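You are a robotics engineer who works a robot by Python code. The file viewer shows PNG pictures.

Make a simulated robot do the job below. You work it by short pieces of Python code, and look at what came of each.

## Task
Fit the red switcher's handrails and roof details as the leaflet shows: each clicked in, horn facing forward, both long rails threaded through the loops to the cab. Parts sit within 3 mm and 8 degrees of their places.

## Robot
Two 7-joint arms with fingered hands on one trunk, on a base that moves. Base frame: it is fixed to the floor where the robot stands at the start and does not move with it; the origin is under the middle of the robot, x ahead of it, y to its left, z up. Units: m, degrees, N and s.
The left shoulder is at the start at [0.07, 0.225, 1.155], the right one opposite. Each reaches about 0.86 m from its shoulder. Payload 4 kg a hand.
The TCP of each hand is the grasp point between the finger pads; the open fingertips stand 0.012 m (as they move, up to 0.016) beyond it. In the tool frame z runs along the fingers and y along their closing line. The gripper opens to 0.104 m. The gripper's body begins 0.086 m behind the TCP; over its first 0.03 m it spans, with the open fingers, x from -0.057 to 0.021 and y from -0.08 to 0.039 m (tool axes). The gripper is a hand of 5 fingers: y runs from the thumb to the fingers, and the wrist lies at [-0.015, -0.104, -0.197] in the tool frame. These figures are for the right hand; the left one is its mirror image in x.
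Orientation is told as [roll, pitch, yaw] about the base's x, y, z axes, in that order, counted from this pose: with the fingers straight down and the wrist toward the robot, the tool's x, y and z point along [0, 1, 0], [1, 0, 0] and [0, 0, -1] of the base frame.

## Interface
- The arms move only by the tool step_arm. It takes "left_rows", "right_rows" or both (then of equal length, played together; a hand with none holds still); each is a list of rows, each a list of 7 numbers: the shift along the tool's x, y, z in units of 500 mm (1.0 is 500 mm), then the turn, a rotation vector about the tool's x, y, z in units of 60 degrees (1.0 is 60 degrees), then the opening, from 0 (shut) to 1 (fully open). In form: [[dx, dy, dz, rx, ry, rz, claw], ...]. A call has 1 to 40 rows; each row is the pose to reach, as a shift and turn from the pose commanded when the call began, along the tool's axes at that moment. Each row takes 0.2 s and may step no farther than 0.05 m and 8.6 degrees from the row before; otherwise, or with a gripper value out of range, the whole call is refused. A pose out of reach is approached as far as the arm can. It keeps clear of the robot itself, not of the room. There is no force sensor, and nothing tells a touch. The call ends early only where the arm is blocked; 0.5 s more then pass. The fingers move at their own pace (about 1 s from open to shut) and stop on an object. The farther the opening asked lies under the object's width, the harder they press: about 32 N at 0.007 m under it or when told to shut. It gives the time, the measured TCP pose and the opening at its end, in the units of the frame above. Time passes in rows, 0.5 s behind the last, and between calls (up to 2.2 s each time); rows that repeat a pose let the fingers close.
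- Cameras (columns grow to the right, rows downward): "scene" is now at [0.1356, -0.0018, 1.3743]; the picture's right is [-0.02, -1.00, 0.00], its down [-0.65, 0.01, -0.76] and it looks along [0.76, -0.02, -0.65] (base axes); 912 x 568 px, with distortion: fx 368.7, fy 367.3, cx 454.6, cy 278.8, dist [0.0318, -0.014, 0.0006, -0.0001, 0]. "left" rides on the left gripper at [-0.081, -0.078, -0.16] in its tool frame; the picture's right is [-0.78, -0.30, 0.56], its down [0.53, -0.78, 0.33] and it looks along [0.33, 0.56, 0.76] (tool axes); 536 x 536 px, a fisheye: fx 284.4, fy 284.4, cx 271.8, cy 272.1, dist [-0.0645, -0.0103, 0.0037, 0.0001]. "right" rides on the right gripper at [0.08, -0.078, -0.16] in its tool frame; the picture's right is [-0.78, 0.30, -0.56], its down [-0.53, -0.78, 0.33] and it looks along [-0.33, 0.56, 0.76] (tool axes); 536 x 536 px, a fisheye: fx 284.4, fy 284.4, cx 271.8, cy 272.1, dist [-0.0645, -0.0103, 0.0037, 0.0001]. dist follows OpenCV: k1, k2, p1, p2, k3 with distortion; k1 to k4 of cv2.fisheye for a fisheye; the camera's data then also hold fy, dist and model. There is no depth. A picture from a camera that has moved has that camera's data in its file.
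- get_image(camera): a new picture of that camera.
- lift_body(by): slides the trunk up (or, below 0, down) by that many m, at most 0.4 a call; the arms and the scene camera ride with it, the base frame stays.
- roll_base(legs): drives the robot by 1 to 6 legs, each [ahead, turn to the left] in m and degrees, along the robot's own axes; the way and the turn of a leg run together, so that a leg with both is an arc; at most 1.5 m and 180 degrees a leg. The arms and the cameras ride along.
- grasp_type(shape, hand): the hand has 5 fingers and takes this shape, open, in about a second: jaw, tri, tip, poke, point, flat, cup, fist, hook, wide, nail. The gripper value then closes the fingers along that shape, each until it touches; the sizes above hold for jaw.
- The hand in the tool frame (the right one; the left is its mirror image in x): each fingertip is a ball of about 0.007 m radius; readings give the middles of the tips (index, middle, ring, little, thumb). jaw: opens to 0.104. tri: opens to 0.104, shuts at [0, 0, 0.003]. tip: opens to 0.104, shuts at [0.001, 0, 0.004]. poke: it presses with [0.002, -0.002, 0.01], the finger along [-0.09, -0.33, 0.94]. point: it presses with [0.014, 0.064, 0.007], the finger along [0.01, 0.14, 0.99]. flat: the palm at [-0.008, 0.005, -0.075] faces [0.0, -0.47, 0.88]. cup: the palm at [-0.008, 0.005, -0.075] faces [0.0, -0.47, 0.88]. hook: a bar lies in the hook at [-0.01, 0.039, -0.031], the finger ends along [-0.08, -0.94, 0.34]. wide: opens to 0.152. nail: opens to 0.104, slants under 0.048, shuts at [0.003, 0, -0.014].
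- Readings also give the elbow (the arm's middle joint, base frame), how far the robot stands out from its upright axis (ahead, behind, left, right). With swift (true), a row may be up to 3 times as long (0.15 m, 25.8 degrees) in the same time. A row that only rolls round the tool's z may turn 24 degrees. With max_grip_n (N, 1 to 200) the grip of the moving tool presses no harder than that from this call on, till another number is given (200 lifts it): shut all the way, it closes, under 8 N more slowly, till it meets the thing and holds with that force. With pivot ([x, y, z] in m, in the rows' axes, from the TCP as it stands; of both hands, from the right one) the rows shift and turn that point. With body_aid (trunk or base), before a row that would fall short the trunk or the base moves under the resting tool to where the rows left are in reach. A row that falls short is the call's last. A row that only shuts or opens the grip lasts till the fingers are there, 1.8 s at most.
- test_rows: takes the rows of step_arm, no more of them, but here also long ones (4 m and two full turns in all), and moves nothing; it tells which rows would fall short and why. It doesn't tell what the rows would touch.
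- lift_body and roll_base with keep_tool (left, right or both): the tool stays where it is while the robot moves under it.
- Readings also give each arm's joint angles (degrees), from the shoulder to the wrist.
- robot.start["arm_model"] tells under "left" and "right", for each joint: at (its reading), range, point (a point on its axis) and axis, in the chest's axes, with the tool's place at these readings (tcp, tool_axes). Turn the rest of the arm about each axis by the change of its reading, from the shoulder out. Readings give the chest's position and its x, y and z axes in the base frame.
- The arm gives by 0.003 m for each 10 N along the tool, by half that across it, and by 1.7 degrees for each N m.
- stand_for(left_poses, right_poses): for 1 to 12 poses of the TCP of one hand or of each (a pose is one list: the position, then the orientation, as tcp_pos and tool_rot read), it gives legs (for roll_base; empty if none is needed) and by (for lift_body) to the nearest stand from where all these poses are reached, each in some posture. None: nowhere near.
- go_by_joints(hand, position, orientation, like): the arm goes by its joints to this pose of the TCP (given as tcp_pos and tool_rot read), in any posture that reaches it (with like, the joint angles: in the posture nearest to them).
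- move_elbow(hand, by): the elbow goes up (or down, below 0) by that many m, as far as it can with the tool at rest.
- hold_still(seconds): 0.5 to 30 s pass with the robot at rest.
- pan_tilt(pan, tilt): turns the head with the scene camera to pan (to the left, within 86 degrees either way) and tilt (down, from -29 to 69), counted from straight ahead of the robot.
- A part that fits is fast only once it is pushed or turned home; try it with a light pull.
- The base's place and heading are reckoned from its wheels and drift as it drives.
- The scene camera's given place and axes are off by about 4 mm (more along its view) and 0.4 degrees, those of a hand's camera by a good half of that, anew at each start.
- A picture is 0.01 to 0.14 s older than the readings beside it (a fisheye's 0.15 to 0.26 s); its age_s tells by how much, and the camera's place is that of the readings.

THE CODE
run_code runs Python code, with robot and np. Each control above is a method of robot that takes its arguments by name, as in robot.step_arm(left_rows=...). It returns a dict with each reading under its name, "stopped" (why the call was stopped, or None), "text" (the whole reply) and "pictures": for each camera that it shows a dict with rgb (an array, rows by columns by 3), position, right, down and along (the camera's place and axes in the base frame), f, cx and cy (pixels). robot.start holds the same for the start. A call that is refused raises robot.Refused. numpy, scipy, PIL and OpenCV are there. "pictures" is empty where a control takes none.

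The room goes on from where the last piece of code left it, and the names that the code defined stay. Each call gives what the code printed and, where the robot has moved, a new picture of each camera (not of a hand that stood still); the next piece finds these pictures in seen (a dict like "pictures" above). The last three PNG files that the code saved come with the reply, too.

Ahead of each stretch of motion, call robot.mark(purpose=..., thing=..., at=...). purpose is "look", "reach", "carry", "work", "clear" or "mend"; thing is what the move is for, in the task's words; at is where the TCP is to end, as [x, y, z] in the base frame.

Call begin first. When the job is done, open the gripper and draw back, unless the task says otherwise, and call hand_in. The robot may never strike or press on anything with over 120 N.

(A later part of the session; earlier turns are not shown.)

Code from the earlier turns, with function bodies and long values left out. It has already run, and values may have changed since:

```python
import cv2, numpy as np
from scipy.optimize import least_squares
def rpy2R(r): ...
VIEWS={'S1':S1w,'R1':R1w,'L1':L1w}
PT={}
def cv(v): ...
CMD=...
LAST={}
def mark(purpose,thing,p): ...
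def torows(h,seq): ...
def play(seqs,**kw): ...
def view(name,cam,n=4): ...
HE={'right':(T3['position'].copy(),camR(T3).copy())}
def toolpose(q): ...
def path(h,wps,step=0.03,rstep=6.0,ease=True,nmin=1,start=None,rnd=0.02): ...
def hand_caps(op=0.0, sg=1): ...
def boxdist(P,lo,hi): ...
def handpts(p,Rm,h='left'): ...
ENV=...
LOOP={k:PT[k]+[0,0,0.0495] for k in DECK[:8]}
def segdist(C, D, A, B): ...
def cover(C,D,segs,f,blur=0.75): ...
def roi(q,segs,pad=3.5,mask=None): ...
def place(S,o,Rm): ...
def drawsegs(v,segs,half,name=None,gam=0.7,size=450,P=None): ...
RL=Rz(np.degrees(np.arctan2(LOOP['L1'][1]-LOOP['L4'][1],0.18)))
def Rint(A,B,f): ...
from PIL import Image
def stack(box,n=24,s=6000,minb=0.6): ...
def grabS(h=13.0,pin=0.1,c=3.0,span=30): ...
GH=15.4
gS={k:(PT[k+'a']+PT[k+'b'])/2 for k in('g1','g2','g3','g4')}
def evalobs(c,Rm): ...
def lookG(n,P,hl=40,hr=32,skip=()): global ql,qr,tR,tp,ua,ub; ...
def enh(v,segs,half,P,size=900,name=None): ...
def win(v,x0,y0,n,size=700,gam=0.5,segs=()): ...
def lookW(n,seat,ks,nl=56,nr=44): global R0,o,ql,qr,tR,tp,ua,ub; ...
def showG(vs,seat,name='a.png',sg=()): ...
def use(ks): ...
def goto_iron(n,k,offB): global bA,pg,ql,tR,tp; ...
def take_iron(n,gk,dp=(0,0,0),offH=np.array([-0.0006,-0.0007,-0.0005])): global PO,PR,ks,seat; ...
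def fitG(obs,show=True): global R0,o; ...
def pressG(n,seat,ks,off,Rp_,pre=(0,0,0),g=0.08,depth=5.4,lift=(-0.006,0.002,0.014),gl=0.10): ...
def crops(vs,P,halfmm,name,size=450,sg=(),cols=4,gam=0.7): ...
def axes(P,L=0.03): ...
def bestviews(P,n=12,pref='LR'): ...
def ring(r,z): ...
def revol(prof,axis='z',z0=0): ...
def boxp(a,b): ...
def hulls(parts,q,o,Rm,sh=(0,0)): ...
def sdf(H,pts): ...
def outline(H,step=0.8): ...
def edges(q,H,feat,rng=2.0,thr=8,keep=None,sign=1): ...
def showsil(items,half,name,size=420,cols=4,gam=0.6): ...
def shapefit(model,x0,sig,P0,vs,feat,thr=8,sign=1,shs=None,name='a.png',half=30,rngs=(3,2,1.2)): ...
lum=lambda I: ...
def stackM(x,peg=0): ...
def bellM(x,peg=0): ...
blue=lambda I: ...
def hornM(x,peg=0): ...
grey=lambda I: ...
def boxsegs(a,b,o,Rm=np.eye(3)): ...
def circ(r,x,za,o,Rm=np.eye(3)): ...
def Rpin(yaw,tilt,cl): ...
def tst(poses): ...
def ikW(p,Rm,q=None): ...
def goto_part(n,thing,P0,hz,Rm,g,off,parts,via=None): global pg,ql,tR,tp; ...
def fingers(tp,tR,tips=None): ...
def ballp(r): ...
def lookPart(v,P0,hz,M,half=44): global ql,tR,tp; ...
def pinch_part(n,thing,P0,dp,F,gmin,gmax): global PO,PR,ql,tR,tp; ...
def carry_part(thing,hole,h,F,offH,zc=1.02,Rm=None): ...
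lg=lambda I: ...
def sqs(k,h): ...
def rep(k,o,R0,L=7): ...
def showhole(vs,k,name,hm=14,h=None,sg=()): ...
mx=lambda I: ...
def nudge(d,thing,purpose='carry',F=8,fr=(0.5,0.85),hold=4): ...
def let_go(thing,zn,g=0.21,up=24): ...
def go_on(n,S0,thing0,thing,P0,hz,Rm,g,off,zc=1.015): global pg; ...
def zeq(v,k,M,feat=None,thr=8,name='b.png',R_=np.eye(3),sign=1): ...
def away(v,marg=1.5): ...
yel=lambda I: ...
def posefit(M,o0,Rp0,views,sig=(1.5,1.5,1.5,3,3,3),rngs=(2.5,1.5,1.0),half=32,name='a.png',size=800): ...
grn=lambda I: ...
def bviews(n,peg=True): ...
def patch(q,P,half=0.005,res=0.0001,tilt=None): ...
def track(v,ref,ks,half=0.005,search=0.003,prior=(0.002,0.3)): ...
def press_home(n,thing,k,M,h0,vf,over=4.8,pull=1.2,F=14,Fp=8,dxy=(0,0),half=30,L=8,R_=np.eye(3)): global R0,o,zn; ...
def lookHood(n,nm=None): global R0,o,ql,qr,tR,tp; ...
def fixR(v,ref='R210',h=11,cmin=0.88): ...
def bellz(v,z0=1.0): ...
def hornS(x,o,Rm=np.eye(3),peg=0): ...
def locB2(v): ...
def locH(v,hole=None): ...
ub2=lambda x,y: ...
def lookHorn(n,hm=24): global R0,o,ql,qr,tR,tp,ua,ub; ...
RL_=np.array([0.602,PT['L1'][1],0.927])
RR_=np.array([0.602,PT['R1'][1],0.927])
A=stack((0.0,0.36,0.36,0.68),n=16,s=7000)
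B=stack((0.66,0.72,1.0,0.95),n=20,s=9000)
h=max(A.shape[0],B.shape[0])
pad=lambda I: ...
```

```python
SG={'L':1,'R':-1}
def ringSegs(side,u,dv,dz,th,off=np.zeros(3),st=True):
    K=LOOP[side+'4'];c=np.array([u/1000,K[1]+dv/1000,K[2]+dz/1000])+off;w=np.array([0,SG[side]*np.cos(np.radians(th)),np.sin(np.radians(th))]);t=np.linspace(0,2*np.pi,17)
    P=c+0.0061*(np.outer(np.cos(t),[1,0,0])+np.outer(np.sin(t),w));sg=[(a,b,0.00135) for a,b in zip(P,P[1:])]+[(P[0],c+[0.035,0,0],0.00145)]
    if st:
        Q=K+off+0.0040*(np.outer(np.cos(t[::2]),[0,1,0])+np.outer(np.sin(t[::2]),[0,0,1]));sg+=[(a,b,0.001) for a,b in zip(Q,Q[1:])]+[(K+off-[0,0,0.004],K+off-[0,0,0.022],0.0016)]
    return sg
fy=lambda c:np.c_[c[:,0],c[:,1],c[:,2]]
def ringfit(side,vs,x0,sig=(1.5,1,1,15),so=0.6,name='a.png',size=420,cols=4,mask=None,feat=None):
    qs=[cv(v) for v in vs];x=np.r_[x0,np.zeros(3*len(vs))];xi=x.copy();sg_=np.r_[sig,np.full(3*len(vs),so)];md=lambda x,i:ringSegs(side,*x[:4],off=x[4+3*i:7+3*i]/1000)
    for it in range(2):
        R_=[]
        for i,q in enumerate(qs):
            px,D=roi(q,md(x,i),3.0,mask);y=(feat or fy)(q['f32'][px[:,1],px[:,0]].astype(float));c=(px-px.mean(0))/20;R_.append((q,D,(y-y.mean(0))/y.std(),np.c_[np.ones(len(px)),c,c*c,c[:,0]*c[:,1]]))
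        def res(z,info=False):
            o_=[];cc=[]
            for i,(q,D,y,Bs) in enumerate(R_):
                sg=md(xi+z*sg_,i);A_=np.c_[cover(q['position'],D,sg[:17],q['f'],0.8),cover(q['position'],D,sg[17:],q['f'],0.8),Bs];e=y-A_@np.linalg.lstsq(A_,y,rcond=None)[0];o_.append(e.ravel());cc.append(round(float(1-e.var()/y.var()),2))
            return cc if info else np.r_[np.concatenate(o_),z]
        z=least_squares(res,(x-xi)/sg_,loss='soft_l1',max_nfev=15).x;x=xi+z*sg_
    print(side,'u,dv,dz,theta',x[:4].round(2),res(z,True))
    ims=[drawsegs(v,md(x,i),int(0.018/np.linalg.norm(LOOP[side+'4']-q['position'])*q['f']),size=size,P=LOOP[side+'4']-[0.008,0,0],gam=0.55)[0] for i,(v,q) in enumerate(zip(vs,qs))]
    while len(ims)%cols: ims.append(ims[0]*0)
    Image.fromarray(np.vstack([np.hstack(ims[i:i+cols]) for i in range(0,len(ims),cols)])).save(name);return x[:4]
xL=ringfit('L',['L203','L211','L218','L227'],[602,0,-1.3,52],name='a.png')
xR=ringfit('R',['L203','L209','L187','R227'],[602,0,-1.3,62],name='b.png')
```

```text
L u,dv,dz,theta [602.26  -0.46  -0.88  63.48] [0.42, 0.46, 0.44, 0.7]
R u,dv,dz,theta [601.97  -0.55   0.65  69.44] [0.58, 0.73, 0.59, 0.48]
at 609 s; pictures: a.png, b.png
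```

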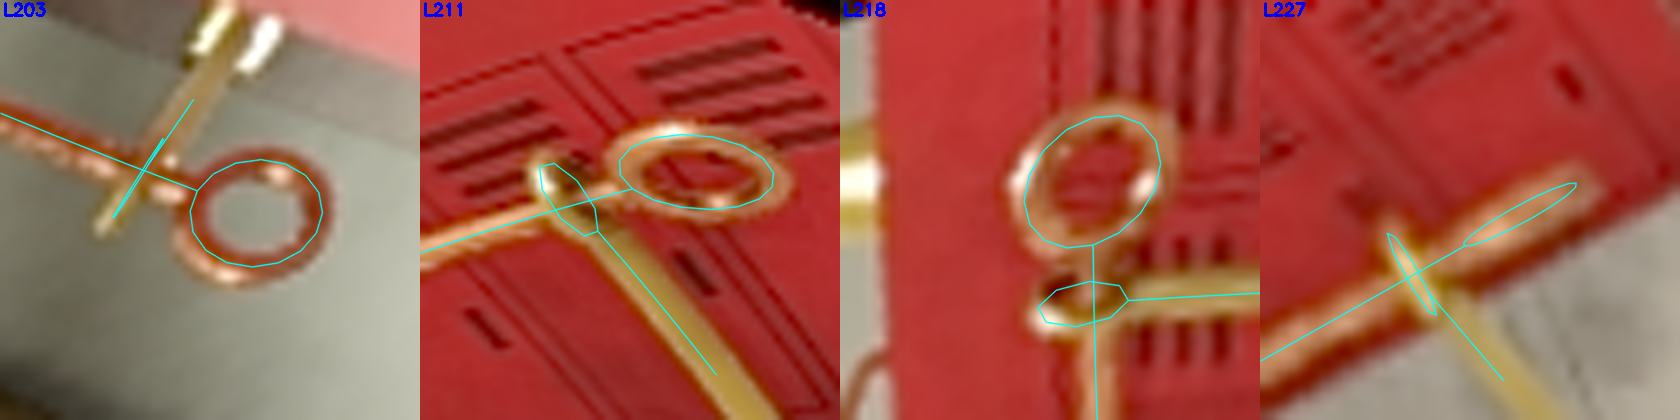

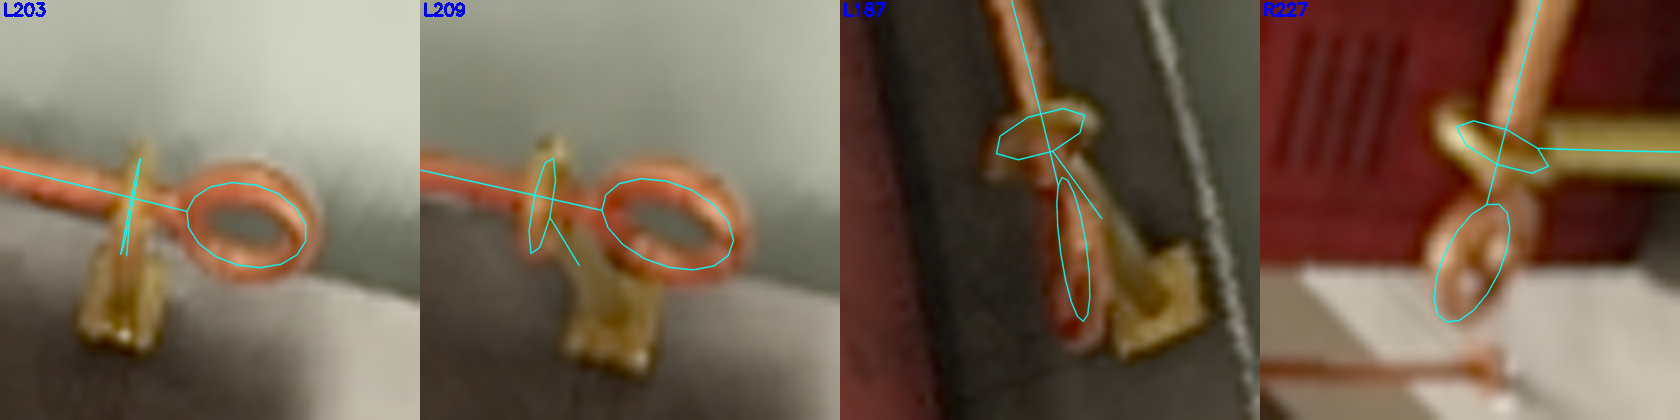

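```python
print(LAST['left_fingertips'])
def caps2(op):
    H=hand_caps(op,-1);ex_=[]
    for ch in([((25,-7,-55),7),((25,3,-33),8),((25,23,-36),9),((23,28,-78),10.5)],[((36,-8,-61),6.5),((38,1,-43),7.5),((40,19,-47),8),((39,24,-84),10)]):
        for (a,ra),(b,rb) in zip(ch,ch[1:]):
            for t in np.linspace(0,1,6): ex_.append(np.r_[np.array(a)*(1-t)+np.array(b)*t,ra*(1-t)+rb*t]/1000)
    H=np.r_[H,ex_];H[:,:3]+=[0,0.00175,0.00205];return H
def clr2(p,Rm,op):
    H=caps2(op);P=p+H[:,:3]@Rm.T;d={k:round(float((boxdist(P,*b)-H[:,3]).min()*1000),1) for k,b in ENV.items() if k in('hood','hoopsE','g4','g3','bell','deck','lamp')}
    d['loop']=round(min(float((np.linalg.norm(P-LOOP[k],axis=1)-H[:,3]).min()*1000)-5.3 for k in('L4','R4')),1)
    Pr,rr=handpts(CMD['right']['p'],CMD['right']['R'],'right');Pl,rl=handpts(p,Rm);Pl=np.r_[Pl,P];rl=np.r_[rl,H[:,3]];d['rhand']=round(float((np.linalg.norm(Pl[:,None]-Pr[None],axis=2)-rl[:,None]-rr[None]).min()*1000));return d
AXr={'L':np.array([0.6011,-0.3195,0.9254]),'R':np.array([0.6010,-0.4375,0.9254])}
TI=np.array([-0.0005,0.0222+0.00175,0.0042+0.00205]);TT=np.array([0.0002,-0.0235+0.00175,0.003+0.00205])
def tipAt(side,s,z): return AXr[side]+[0,SG[side]*s/1000,z/1000]
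for side,tip,rpys in(('L',TI,[(15,-15,-75),(18,-25,-75),(25,-25,-80)]),('R',TT,[(15,10,-75),(18,20,-75),(25,20,-70),(20,-10,-10),(25,-15,-25)])):
    for e in rpys:
        Rm=rpy2R(np.array(e,float));pa=tipAt(side,-8,10.5)-Rm@tip;pb=tipAt(side,7,6)-Rm@tip
        print(side,e,ikW(pa,Rm));print('   ',clr2(pa,Rm,16));print('   ',clr2(pb,Rm,16),((pb+Rm@HE['left'][0]-AXr[side])*1000).round())
```

```text
[[0.0004, 0.0329, 0.0038], [0.0088, -0.0042, -0.0464], [0.0246, -0.0064, -0.0553], [0.0356, -0.0089, -0.0628], [-0.0006, -0.034, 0.0021]]
L (15, -15, -75) ([61, 31, -68, 115, 53, -53, 2], np.float64(0.0))
    {'hood': 4.2, 'deck': 46.8, 'lamp': 30.5, 'hoopsE': 34.9, 'g3': 55.7, 'g4': 16.2, 'bell': 37.0, 'loop': 7.0, 'rhand': 191}
    {'hood': 18.3, 'deck': 47.0, 'lamp': 43.3, 'hoopsE': 35.2, 'g3': 65.1, 'g4': 30.8, 'bell': 50.3, 'loop': 3.8, 'rhand': 202} [-148.  104.  115.]
L (18, -25, -75) ([48, 33, -60, 118, 45, -46, -2], np.float64(0.0))
    {'hood': 6.7, 'deck': 39.2, 'lamp': 32.7, 'hoopsE': 34.3, 'g3': 58.6, 'g4': 21.2, 'bell': 39.5, 'loop': 7.0, 'rhand': 191}
    {'hood': 21.5, 'deck': 45.3, 'lamp': 46.5, 'hoopsE': 34.8, 'g3': 67.3, 'g4': 36.2, 'bell': 53.1, 'loop': 3.8, 'rhand': 203} [-159.  115.   85.]
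L (25, -25, -80) ([46, 33, -59, 119, 42, -45, -7], np.float64(0.0))
    {'hood': 6.5, 'deck': 39.5, 'lamp': 31.8, 'hoopsE': 32.7, 'g3': 58.9, 'g4': 21.2, 'bell': 40.3, 'loop': 6.9, 'rhand': 191}
    {'hood': 21.4, 'deck': 45.8, 'lamp': 45.8, 'hoopsE': 32.9, 'g3': 68.1, 'g4': 36.2, 'bell': 53.7, 'loop': 3.8, 'rhand': 203} [-163.  119.   70.]
R (15, 10, -75) ([87, -6, -88, 77, 69, -67, 5], np.float64(0.0))
    {'hood': 4.1, 'deck': 49.8, 'lamp': 30.5, 'hoopsE': 33.9, 'g3': 57.0, 'g4': 14.8, 'bell': 35.9, 'loop': 4.3, 'rhand': 78}
    {'hood': 17.4, 'deck': 45.6, 'lamp': 42.8, 'hoopsE': 34.7, 'g3': 65.2, 'g4': 28.5, 'bell': 47.8, 'loop': 3.2, 'rhand': 67} [-122.  -10.  151.]
R (18, 20, -75) ([89, -13, -90, 69, 72, -74, 1], np.float64(0.0))
    {'hood': 7.3, 'deck': 42.0, 'lamp': 34.4, 'hoopsE': 34.0, 'g3': 58.1, 'g4': 21.3, 'bell': 39.7, 'loop': 4.2, 'rhand': 71}
    {'hood': 21.9, 'deck': 45.4, 'lamp': 47.9, 'hoopsE': 35.7, 'g3': 66.8, 'g4': 35.9, 'bell': 53.4, 'loop': 3.1, 'rhand': 61} [-123.  -35.  148.]
R (25, 20, -70) ([89, -14, -92, 71, 65, -76, 7], np.float64(0.0))
    {'hood': 8.1, 'deck': 41.3, 'lamp': 34.6, 'hoopsE': 32.9, 'g3': 58.6, 'g4': 23.3, 'bell': 41.2, 'loop': 4.1, 'rhand': 71}
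    {'hood': 22.9, 'deck': 45.3, 'lamp': 48.5, 'hoopsE': 34.5, 'g3': 68.1, 'g4': 38.2, 'bell': 54.8, 'loop': 3.0, 'rhand': 62} [-136.  -45.  132.]
R (20, -10, -10) ([91, -18, -99, 76, 45, -95, 80], np.float64(0.0))
    {'hood': 10.3, 'deck': 50.3, 'lamp': 37.1, 'hoopsE': 28.9, 'g3': 29.6, 'g4': 27.2, 'bell': 26.3, 'loop': 3.6, 'rhand': 83}
    {'hood': 25.3, 'deck': 45.8, 'lamp': 51.8, 'hoopsE': 31.9, 'g3': 40.2, 'g4': 35.0, 'bell': 37.0, 'loop': 2.1, 'rhand': 70} [ -96. -122.  122.]
R (25, -15, -25) ([86, -14, -97, 85, 30, -94, 71], np.float64(0.0))
    {'hood': 9.5, 'deck': 50.4, 'lamp': 34.3, 'hoopsE': 25.0, 'g3': 42.7, 'g4': 25.3, 'bell': 33.8, 'loop': 3.7, 'rhand': 79}
    {'hood': 24.5, 'deck': 45.9, 'lamp': 49.0, 'hoopsE': 27.2, 'g3': 52.6, 'g4': 40.5, 'bell': 44.8, 'loop': 2.4, 'rhand': 67} [-133. -100.  103.]
at 609 s; pictures: none, as the robot has not moved
```

```python
RrL=rpy2R(np.array([18.,-22,-75]));offL=np.array([-0.0008,0.0012,-0.0006]);pa=tipAt('L',-6.0,15)-RrL@TI-offL
S=path('left',[(pa+[0.004,0.022,0.035],RrL,0.3),(pa+[0,0.004,0.010],RrL,0.3)],step=0.035);S+=[(pa+[0,0.001,0.003],RrL,0.3)]+[(pa,RrL,0.3)]*4
print([min(clr2(p,R_,16).items(),key=lambda t:t[1]) for p,R_,_ in S[:-3]])
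t=robot.test_rows(left_rows=torows('left',S))['text'];print(t[:30])
if t.startswith('every'):
    mark('reach','long rail',pa);play({'left':S});print(LAST['left_fingertips']);view('L228','left',8);ql=cv('L228');tp,tR=toolpose(ql);print('tool-cmd',((tp-pa)*1000).round(1))
    F=fingers(tp,tR);print(((F[0]-AXr['L'])*1000).round(1))
    def circ3(P,r,q):
        n=P-q['position'];n/=np.linalg.norm(n);a=np.cross(n,[0,0,1]);a/=np.linalg.norm(a);b=np.cross(n,a);t=np.linspace(0,2*np.pi,25);Q=P+r*(np.outer(np.cos(t),a)+np.outer(np.sin(t),b));return [(x,y,0) for x,y in zip(Q,Q[1:])]
    sg=ringSegs('L',602.1,0,-1.3,60)+circ3(F[0],0.0063,ql)+[(PT[k],LOOP[k],0) for k in('L4','L3','L2')]+sqs('L4',0.0043)+sqs('L3',0.0043)
    drawsegs('L228',sg,40,'a.png',size=900,P=AXr['L']+[0.004,0,0.004],gam=0.55);drawsegs('L228',sg,110,'b.png',size=1000,P=AXr['L']+[0.03,0,-0.015],gam=0.55)
```

```text
[('hood', 111.7), ('hood', 97.6), ('hood', 80.1), ('hood', 61.5), ('loop', 43.1), ('hood', 24.7), ('hood', 13.6), ('hood', 9.0), ('hood', 7.3)]
every row is in reach
left fin
left cmd [ 594.2 -303.4  937.7] [ 18. -22. -75.] err [0.6 0.1 0.6] [ 0.17  0.14 -0.04] w 0.0326 t 611.9
[[0.0004, 0.023, 0.0041], [0.0088, -0.0042, -0.0464], [0.0246, -0.0064, -0.0553], [0.0356, -0.0089, -0.0628], [0.0004, -0.0233, 0.0026]]
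tool-cmd [0.6 1.9 0.2]
[ 2.3 -5.7 16.4]
at 612 s; pictures: scene, left, a.png, b.png
```

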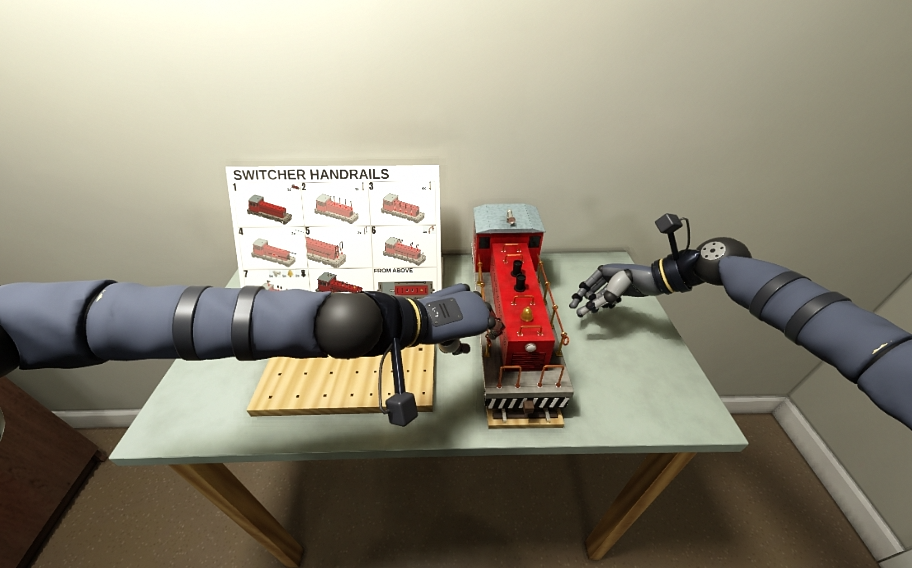

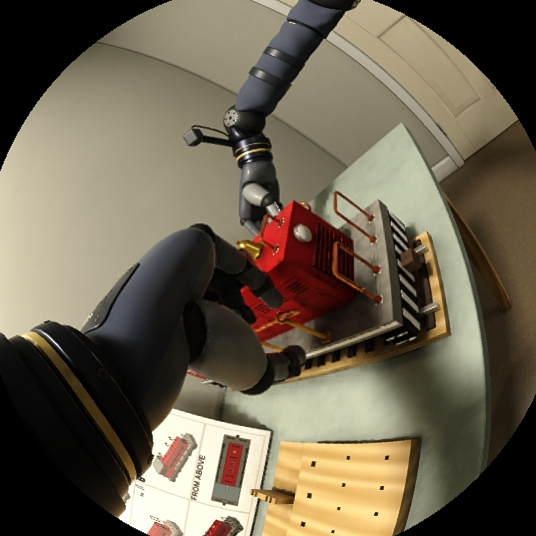

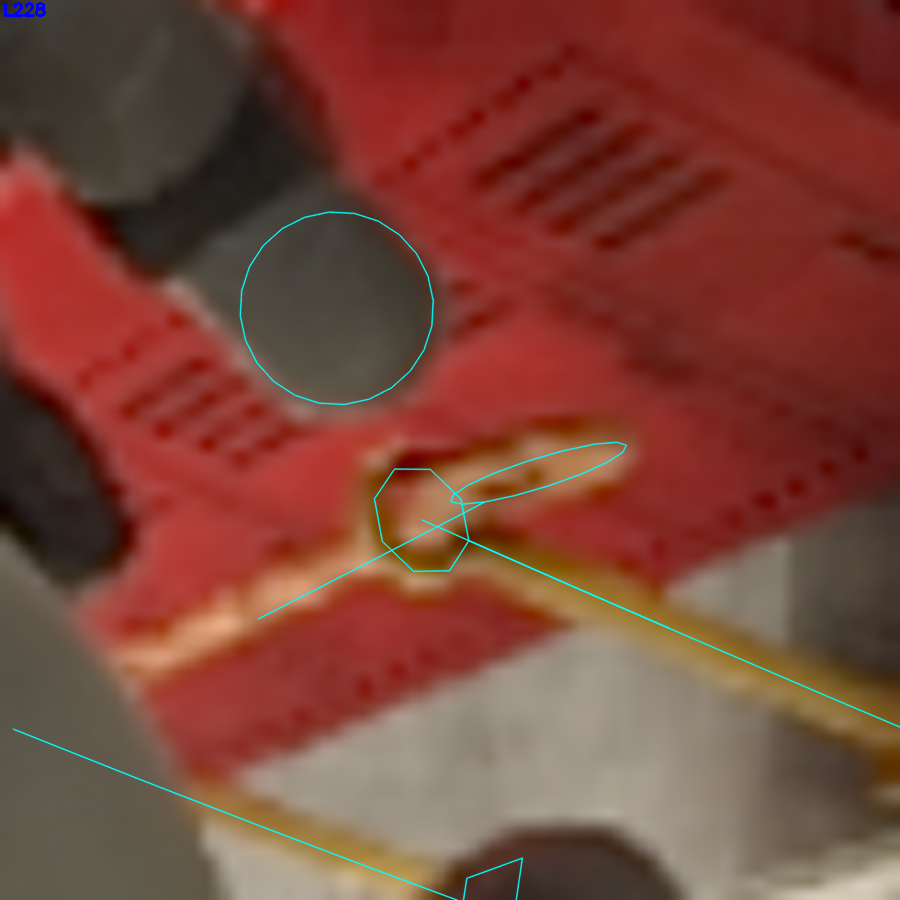

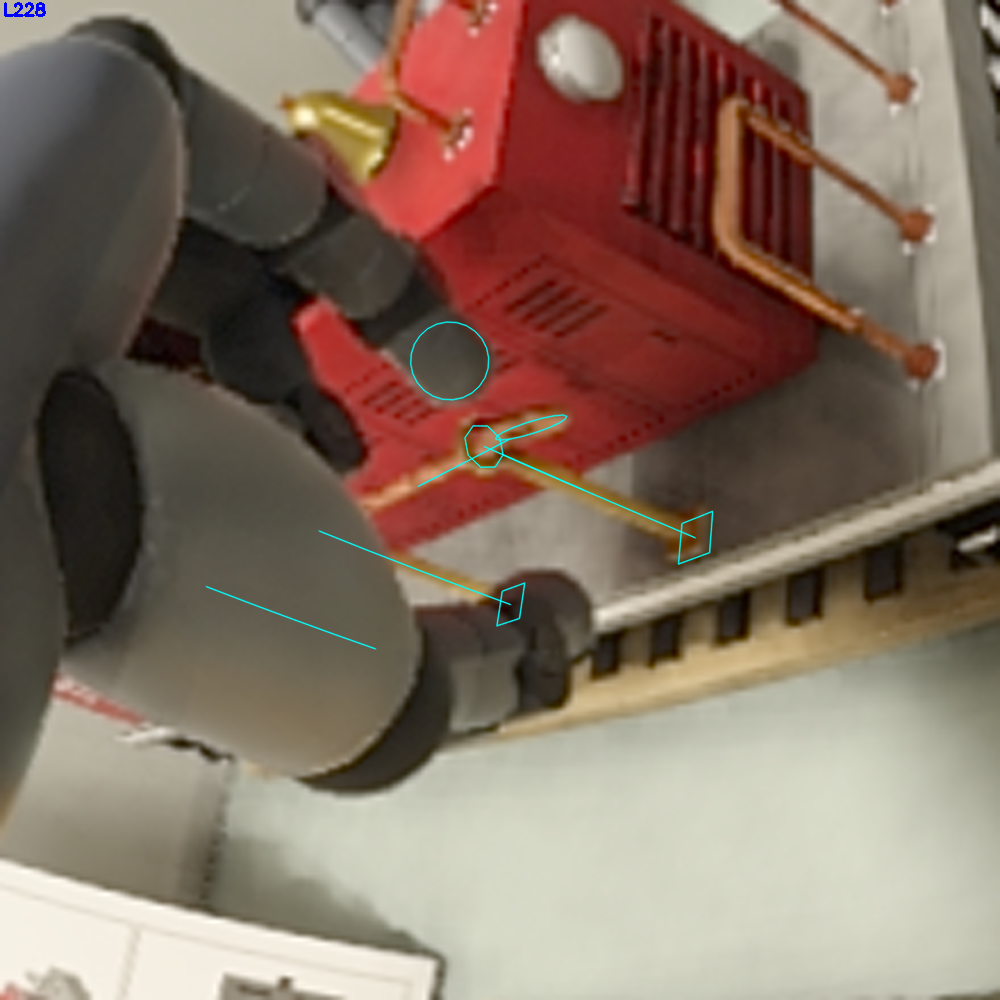

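```python
base=CMD['left']['p']-np.array([0.0021,-0.0055,0.0159])   # command that puts the index ball's centre on the rod's axis
def tipcmd(side,s,z,du=0): return base+[du/1000,SG[side]*s/1000,z/1000]
def lookRing(n,side,x0,Fi=0,also=()):
    global ql,tp,tR,xr
    v='L%d'%n;view(v,'left',8);ql=cv(v);tp,tR=toolpose(ql);F=fingers(tp,tR);print('tool-cmd',((tp-CMD['left']['p'])*1000).round(1),'tip',((F[Fi]-AXr[side])*1000).round(1))
    ims=[drawsegs(w,sg,int(0.022/np.linalg.norm(AXr[side]-cv(w)['position'])*cv(w)['f']),size=800,P=AXr[side]+[0.004,0,0.003],gam=0.55) for w in(v,)+tuple(also) for sg in([],ringSegs(side,*x0))]
    Image.fromarray(np.vstack([np.hstack([ims[i][0],ims[i+1][0]]) for i in range(0,len(ims),2)])).save('a.png');return [m[1] for m in ims[::2]]
S=[(tipcmd('L',s,z),RrL,0.3) for s,z in((-6,12.5),(-5,10.6),(-2.3,10.3),(1.3,10.2),(4.6,9.4),(6.5,8.7),(7,8.4),(7,8.4),(7,8.4),(7,8.4))]
mark('work','long rail',S[-1][0]);play({'left':S});u_=lookRing(229,'L',[602.1,0,-1.3,0])
```

```text
left cmd [ 592.1 -290.9  930.2] [ 18. -22. -75.] err [0.7 0.7 0.8] [ 0.17  0.14 -0.04] w 0.0326 t 614.0
tool-cmd [0.3 1.2 0.2] tip [-0.1  6.1  8.9]
at 614 s; pictures: scene, left, a.png
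```

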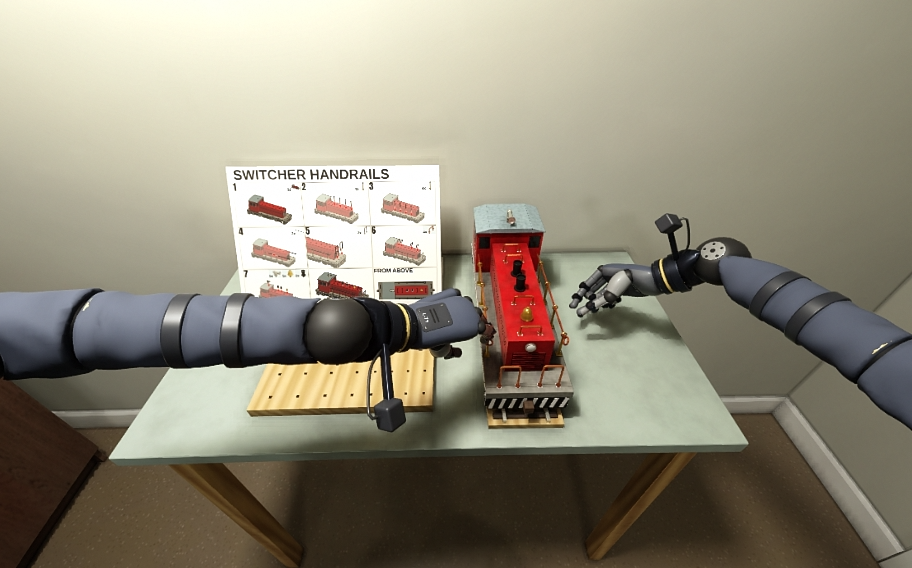

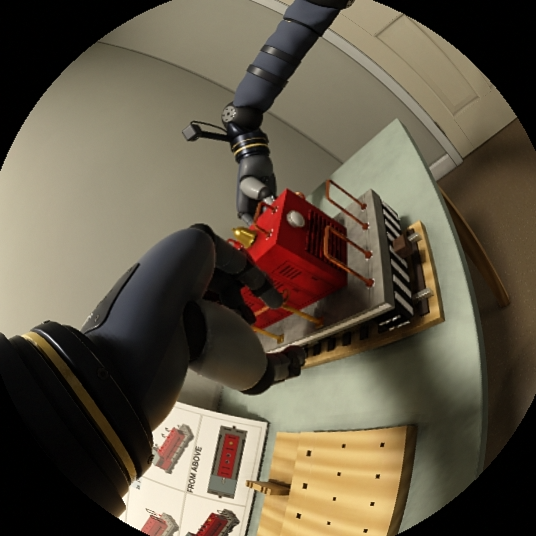

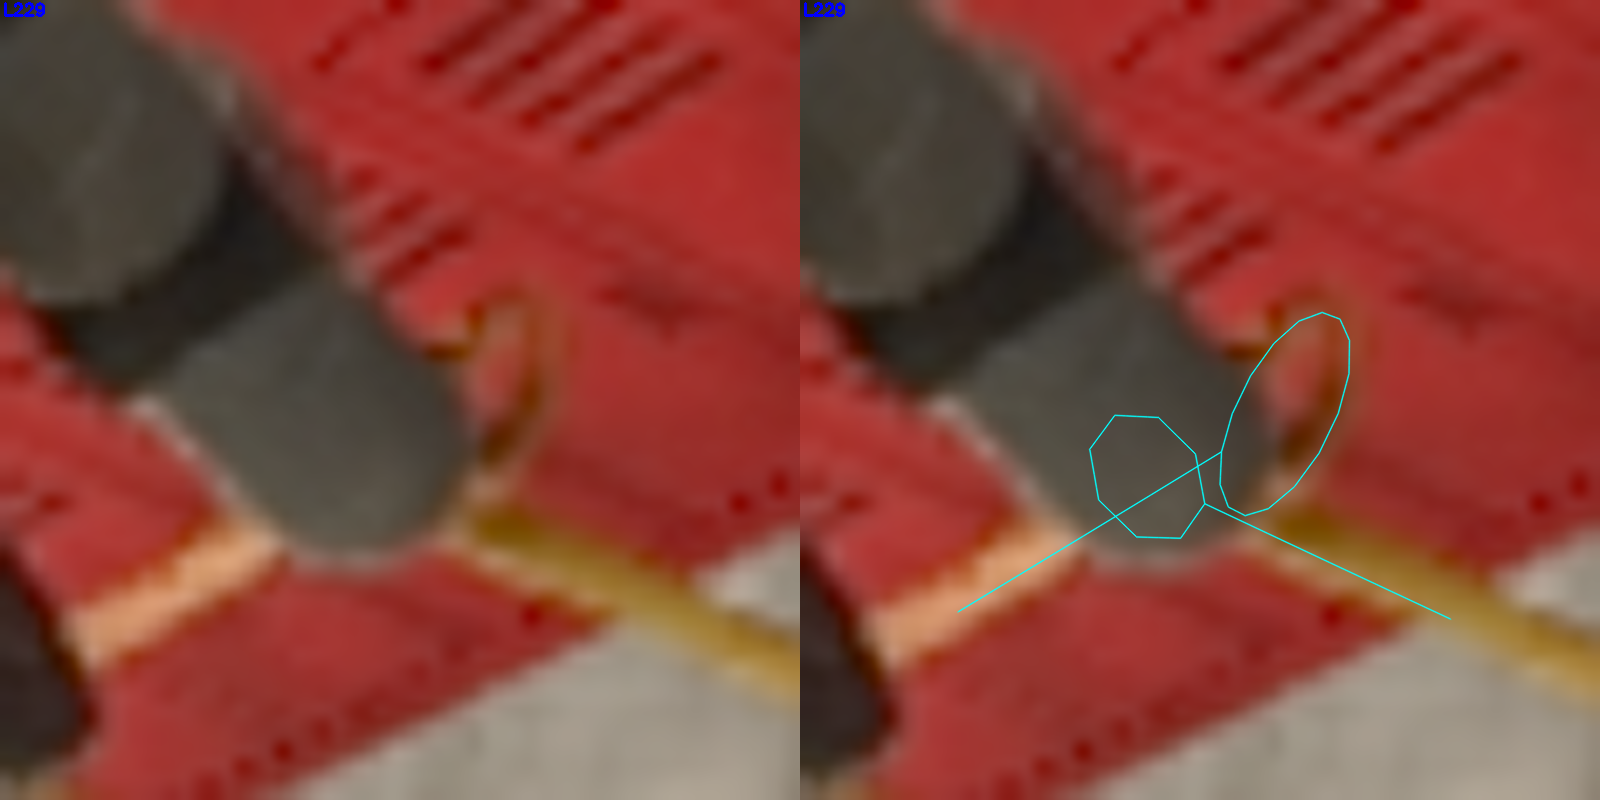

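```python
S=[(tipcmd('L',s,z),RrL,0.3) for s,z in((7,9.4),(7,12),(6,18),(4,24),(4,25),(4,25),(4,25),(4,25))]
mark('clear','long rail',S[-1][0]);play({'left':S});u_=lookRing(230,'L',[602.1,0,-1.3,0])
def nofinger(q,px,D):
    F=fingers(tp,tR);ok=np.ones(len(px),bool)
    for f,ex_ in((F[0],[-0.001,0.008,-0.016]),(F[1],[0,-0.008,-0.016])): ok&=segdist(q['position'],D,f,f+tR@ex_)[0]>0.0092
    return ok
xL2=ringfit('L',['L230'],[602.1,0,-1.3,5],sig=(0.7,0.7,0.5,20),so=0.8,name='b.png',size=800,cols=1,mask=nofinger)
```

```text
left cmd [ 592.1 -293.9  946.8] [ 18. -22. -75.] err [-1.3  1.5  0.5] [ 0.07  0.12 -0.14] w 0.0326 t 615.7
tool-cmd [-0.2  2.6  0.4] tip [-0.6  4.6 25.7]
L u,dv,dz,theta [602.43   0.1   -1.09  -2.18] [0.49]
at 616 s; pictures: scene, left, a.png, b.png
```

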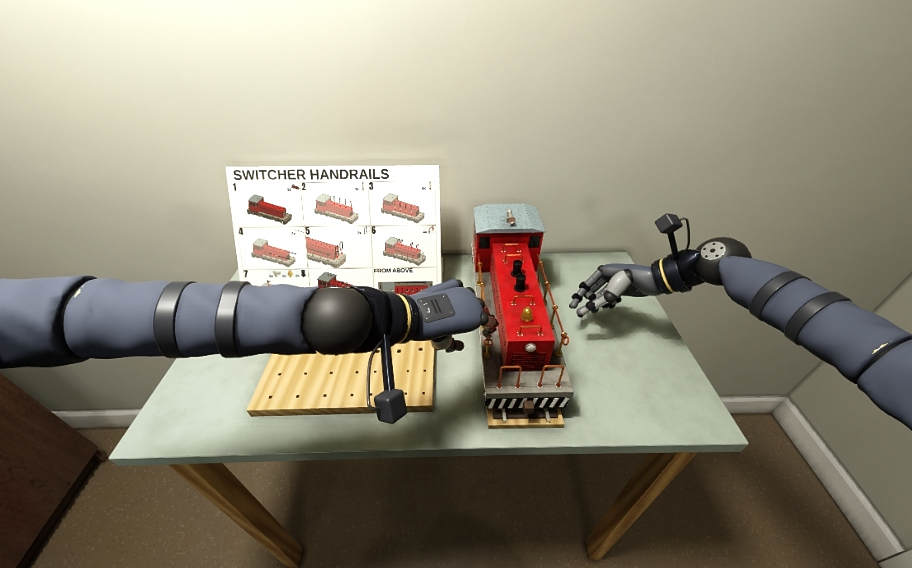

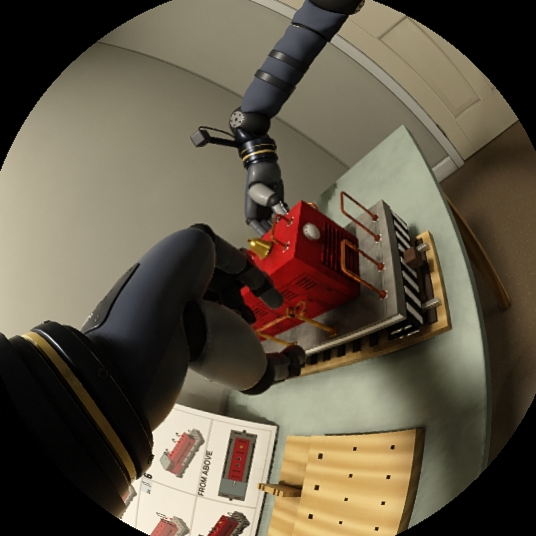

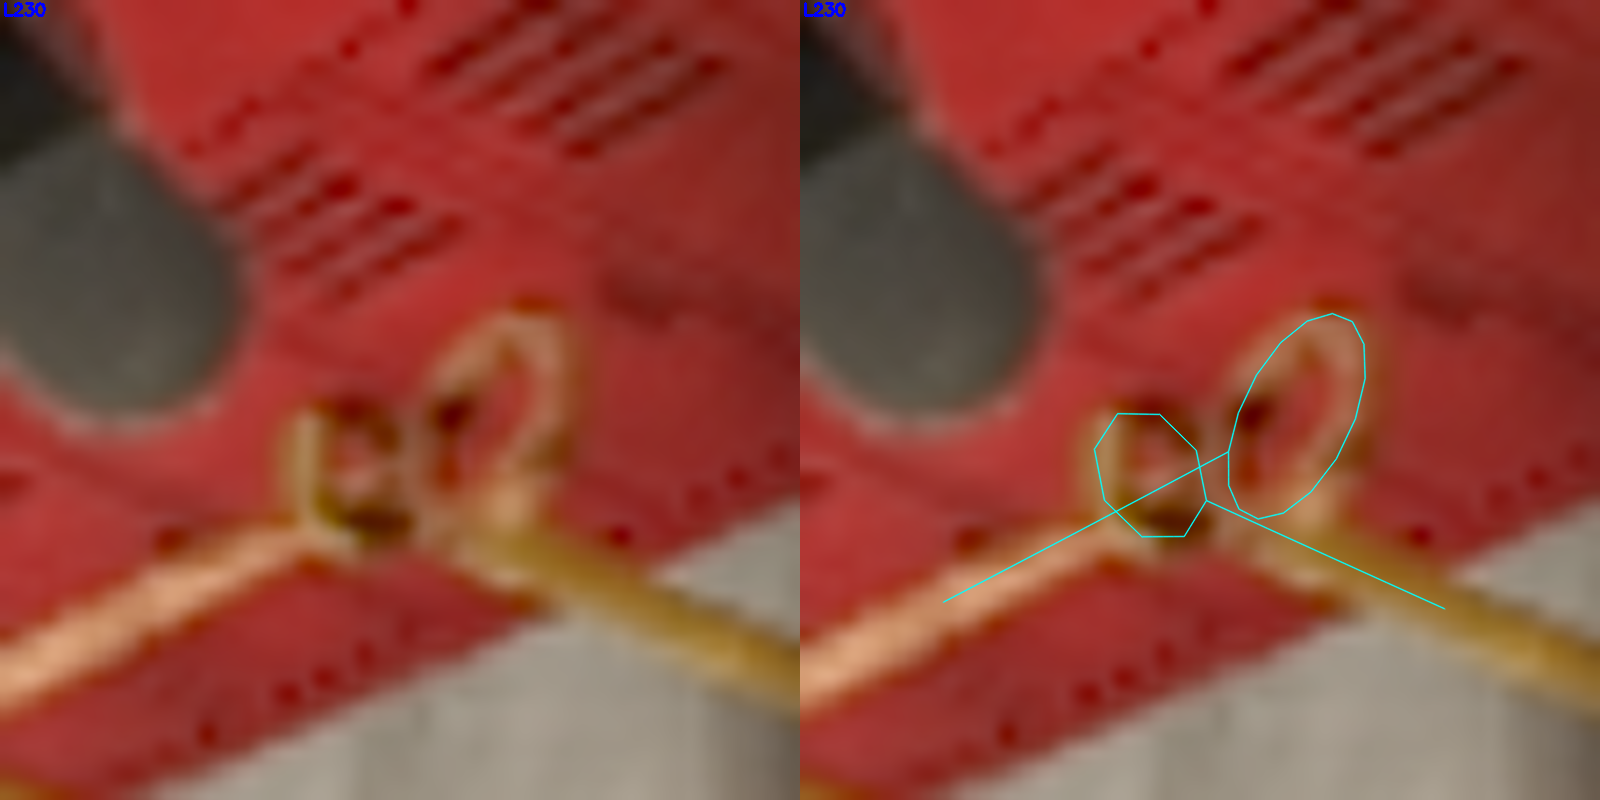

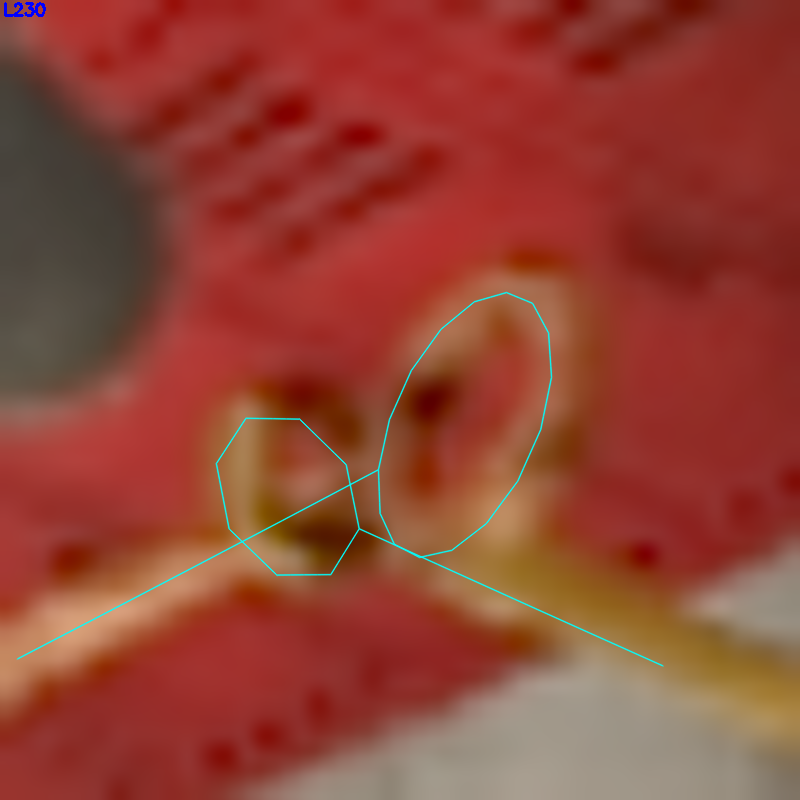

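```python
RrR=rpy2R(np.array([22.,15,-70]));offR=np.array([0.0,0.0015,0.0]);pa=tipAt('R',-6.0,17)-RrR@TT-offR;p0=CMD['left']['p'].copy()
S=path('left',[(p0+[-0.004,0.004,0.035],Rint(RrL,RrR,0.15),0.3),(np.array([0.583,-0.345,1.012]),Rint(RrL,RrR,0.45),0.3),(np.array([0.585,-0.42,1.010]),Rint(RrL,RrR,0.85),0.3),(pa+[-0.002,-0.008,0.030],RrR,0.3),(pa+[0,-0.003,0.010],RrR,0.3)],step=0.035);S+=[(pa+[0,-0.001,0.003],RrR,0.3)]+[(pa,RrR,0.3)]*4
cl_=[min(clr2(p,R_,16).items(),key=lambda t:t[1]) for p,R_,_ in S[:-3]];print(cl_)
t=robot.test_rows(left_rows=torows('left',S))['text'];print(t[:30])
if t.startswith('every') and min(c[1] for c in cl_)>5:
    mark('reach','long rail',pa);play({'left':S});print(LAST['left_fingertips']);view('R231','right',8);fixR('R231');view('L231','left',8);ql=cv('L231');tp,tR=toolpose(ql);print('tool-cmd',((tp-pa)*1000).round(1))
    F=fingers(tp,tR);print(((F[1]-AXr['R'])*1000).round(1));ims=[]
    for v in('L231','R231'):
        q=cv(v);sg=ringSegs('R',602.0,0,-1.3,67)+circ3(F[1],0.0075,q)+[(PT[k],LOOP[k],0) for k in('R4','R3')]+sqs('R4',0.0043);ims.append(drawsegs(v,sg,44,size=850,P=AXr['R']+[0.004,0,0.004],gam=0.55)[0])
    Image.fromarray(np.hstack(ims)).save('a.png')
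```

```text
[('hood', 22.7), ('hood', 34.1), ('g4', 29.0), ('g4', 28.0), ('g4', 31.9), ('g4', 31.5), ('g4', 34.9), ('g4', 25.2), ('hood', 27.5), ('hood', 22.4), ('loop', 15.5), ('loop', 9.6), ('loop', 7.4)]
every row is in reach
left fin
left cmd [ 606.6 -454.6  941.2] [ 22.  15. -70.] err [1.1 2.1 1.1] [ 0.16  0.16 -0.07] w 0.0326 t 619.0
[[0.0004, 0.023, 0.0041], [0.0088, -0.0042, -0.0464], [0.0246, -0.0064, -0.0553], [0.0356, -0.0089, -0.0628], [0.0004, -0.0233, 0.0026]]
R231 n 11 mean shift [ 0.15 -0.32] rms 0.08
tool-cmd [-0.1  2.5  1.9]
[ 0.1  6.7 19.4]
at 619 s; pictures: scene, left, a.png
```

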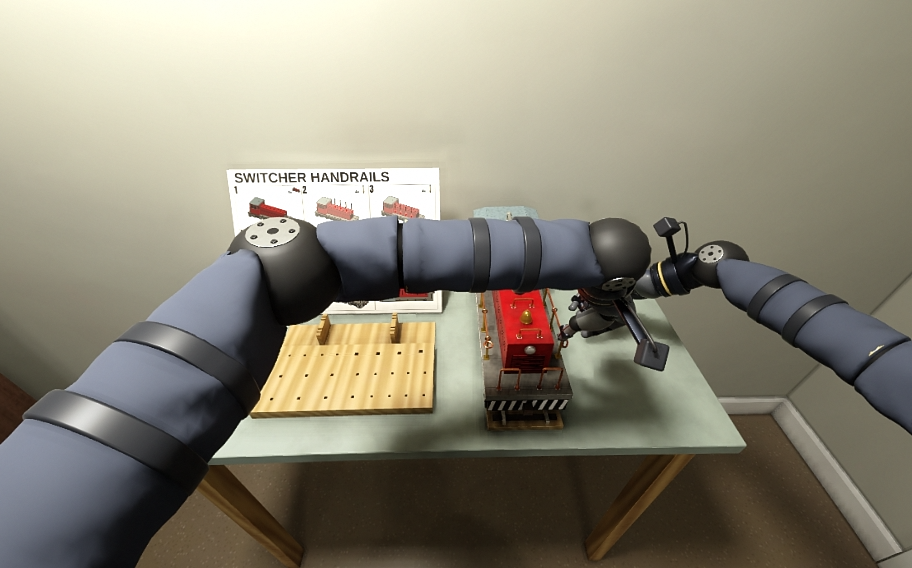

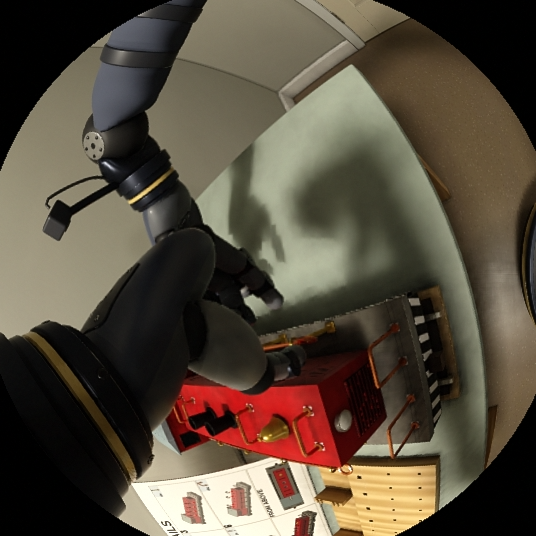

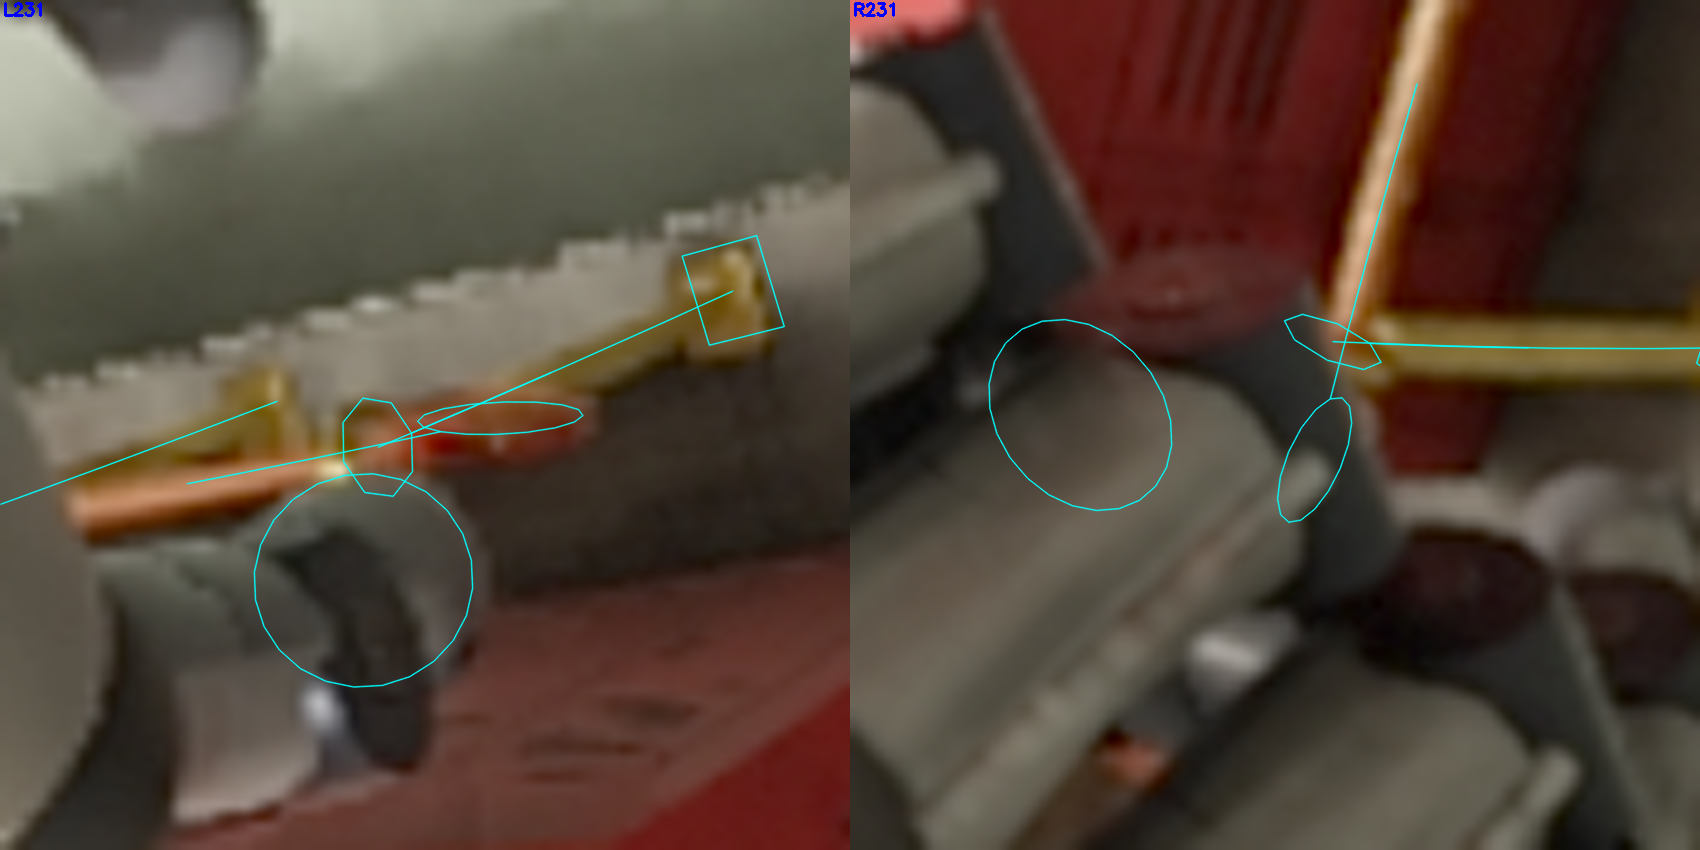

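```python
sg=[s_ for k in('g3','g4') for s_ in place(grabS(GH),gS[k]+[0,0,GH/1000],RL)]+[s_ for k in('e1','e2','e3','e4','R4') for s_ in sqs(k,0.0035)]+[(PT[k],PT[k]+[0,0,0.045],0) for k in('e1','e2','e3','e4','R4')]
im,ua=drawsegs('L231',sg,100,'a.png',size=1300,P=np.array([0.585,-0.395,0.925]),gam=0.55)
```

```text
at 619 s; pictures: a.png
```

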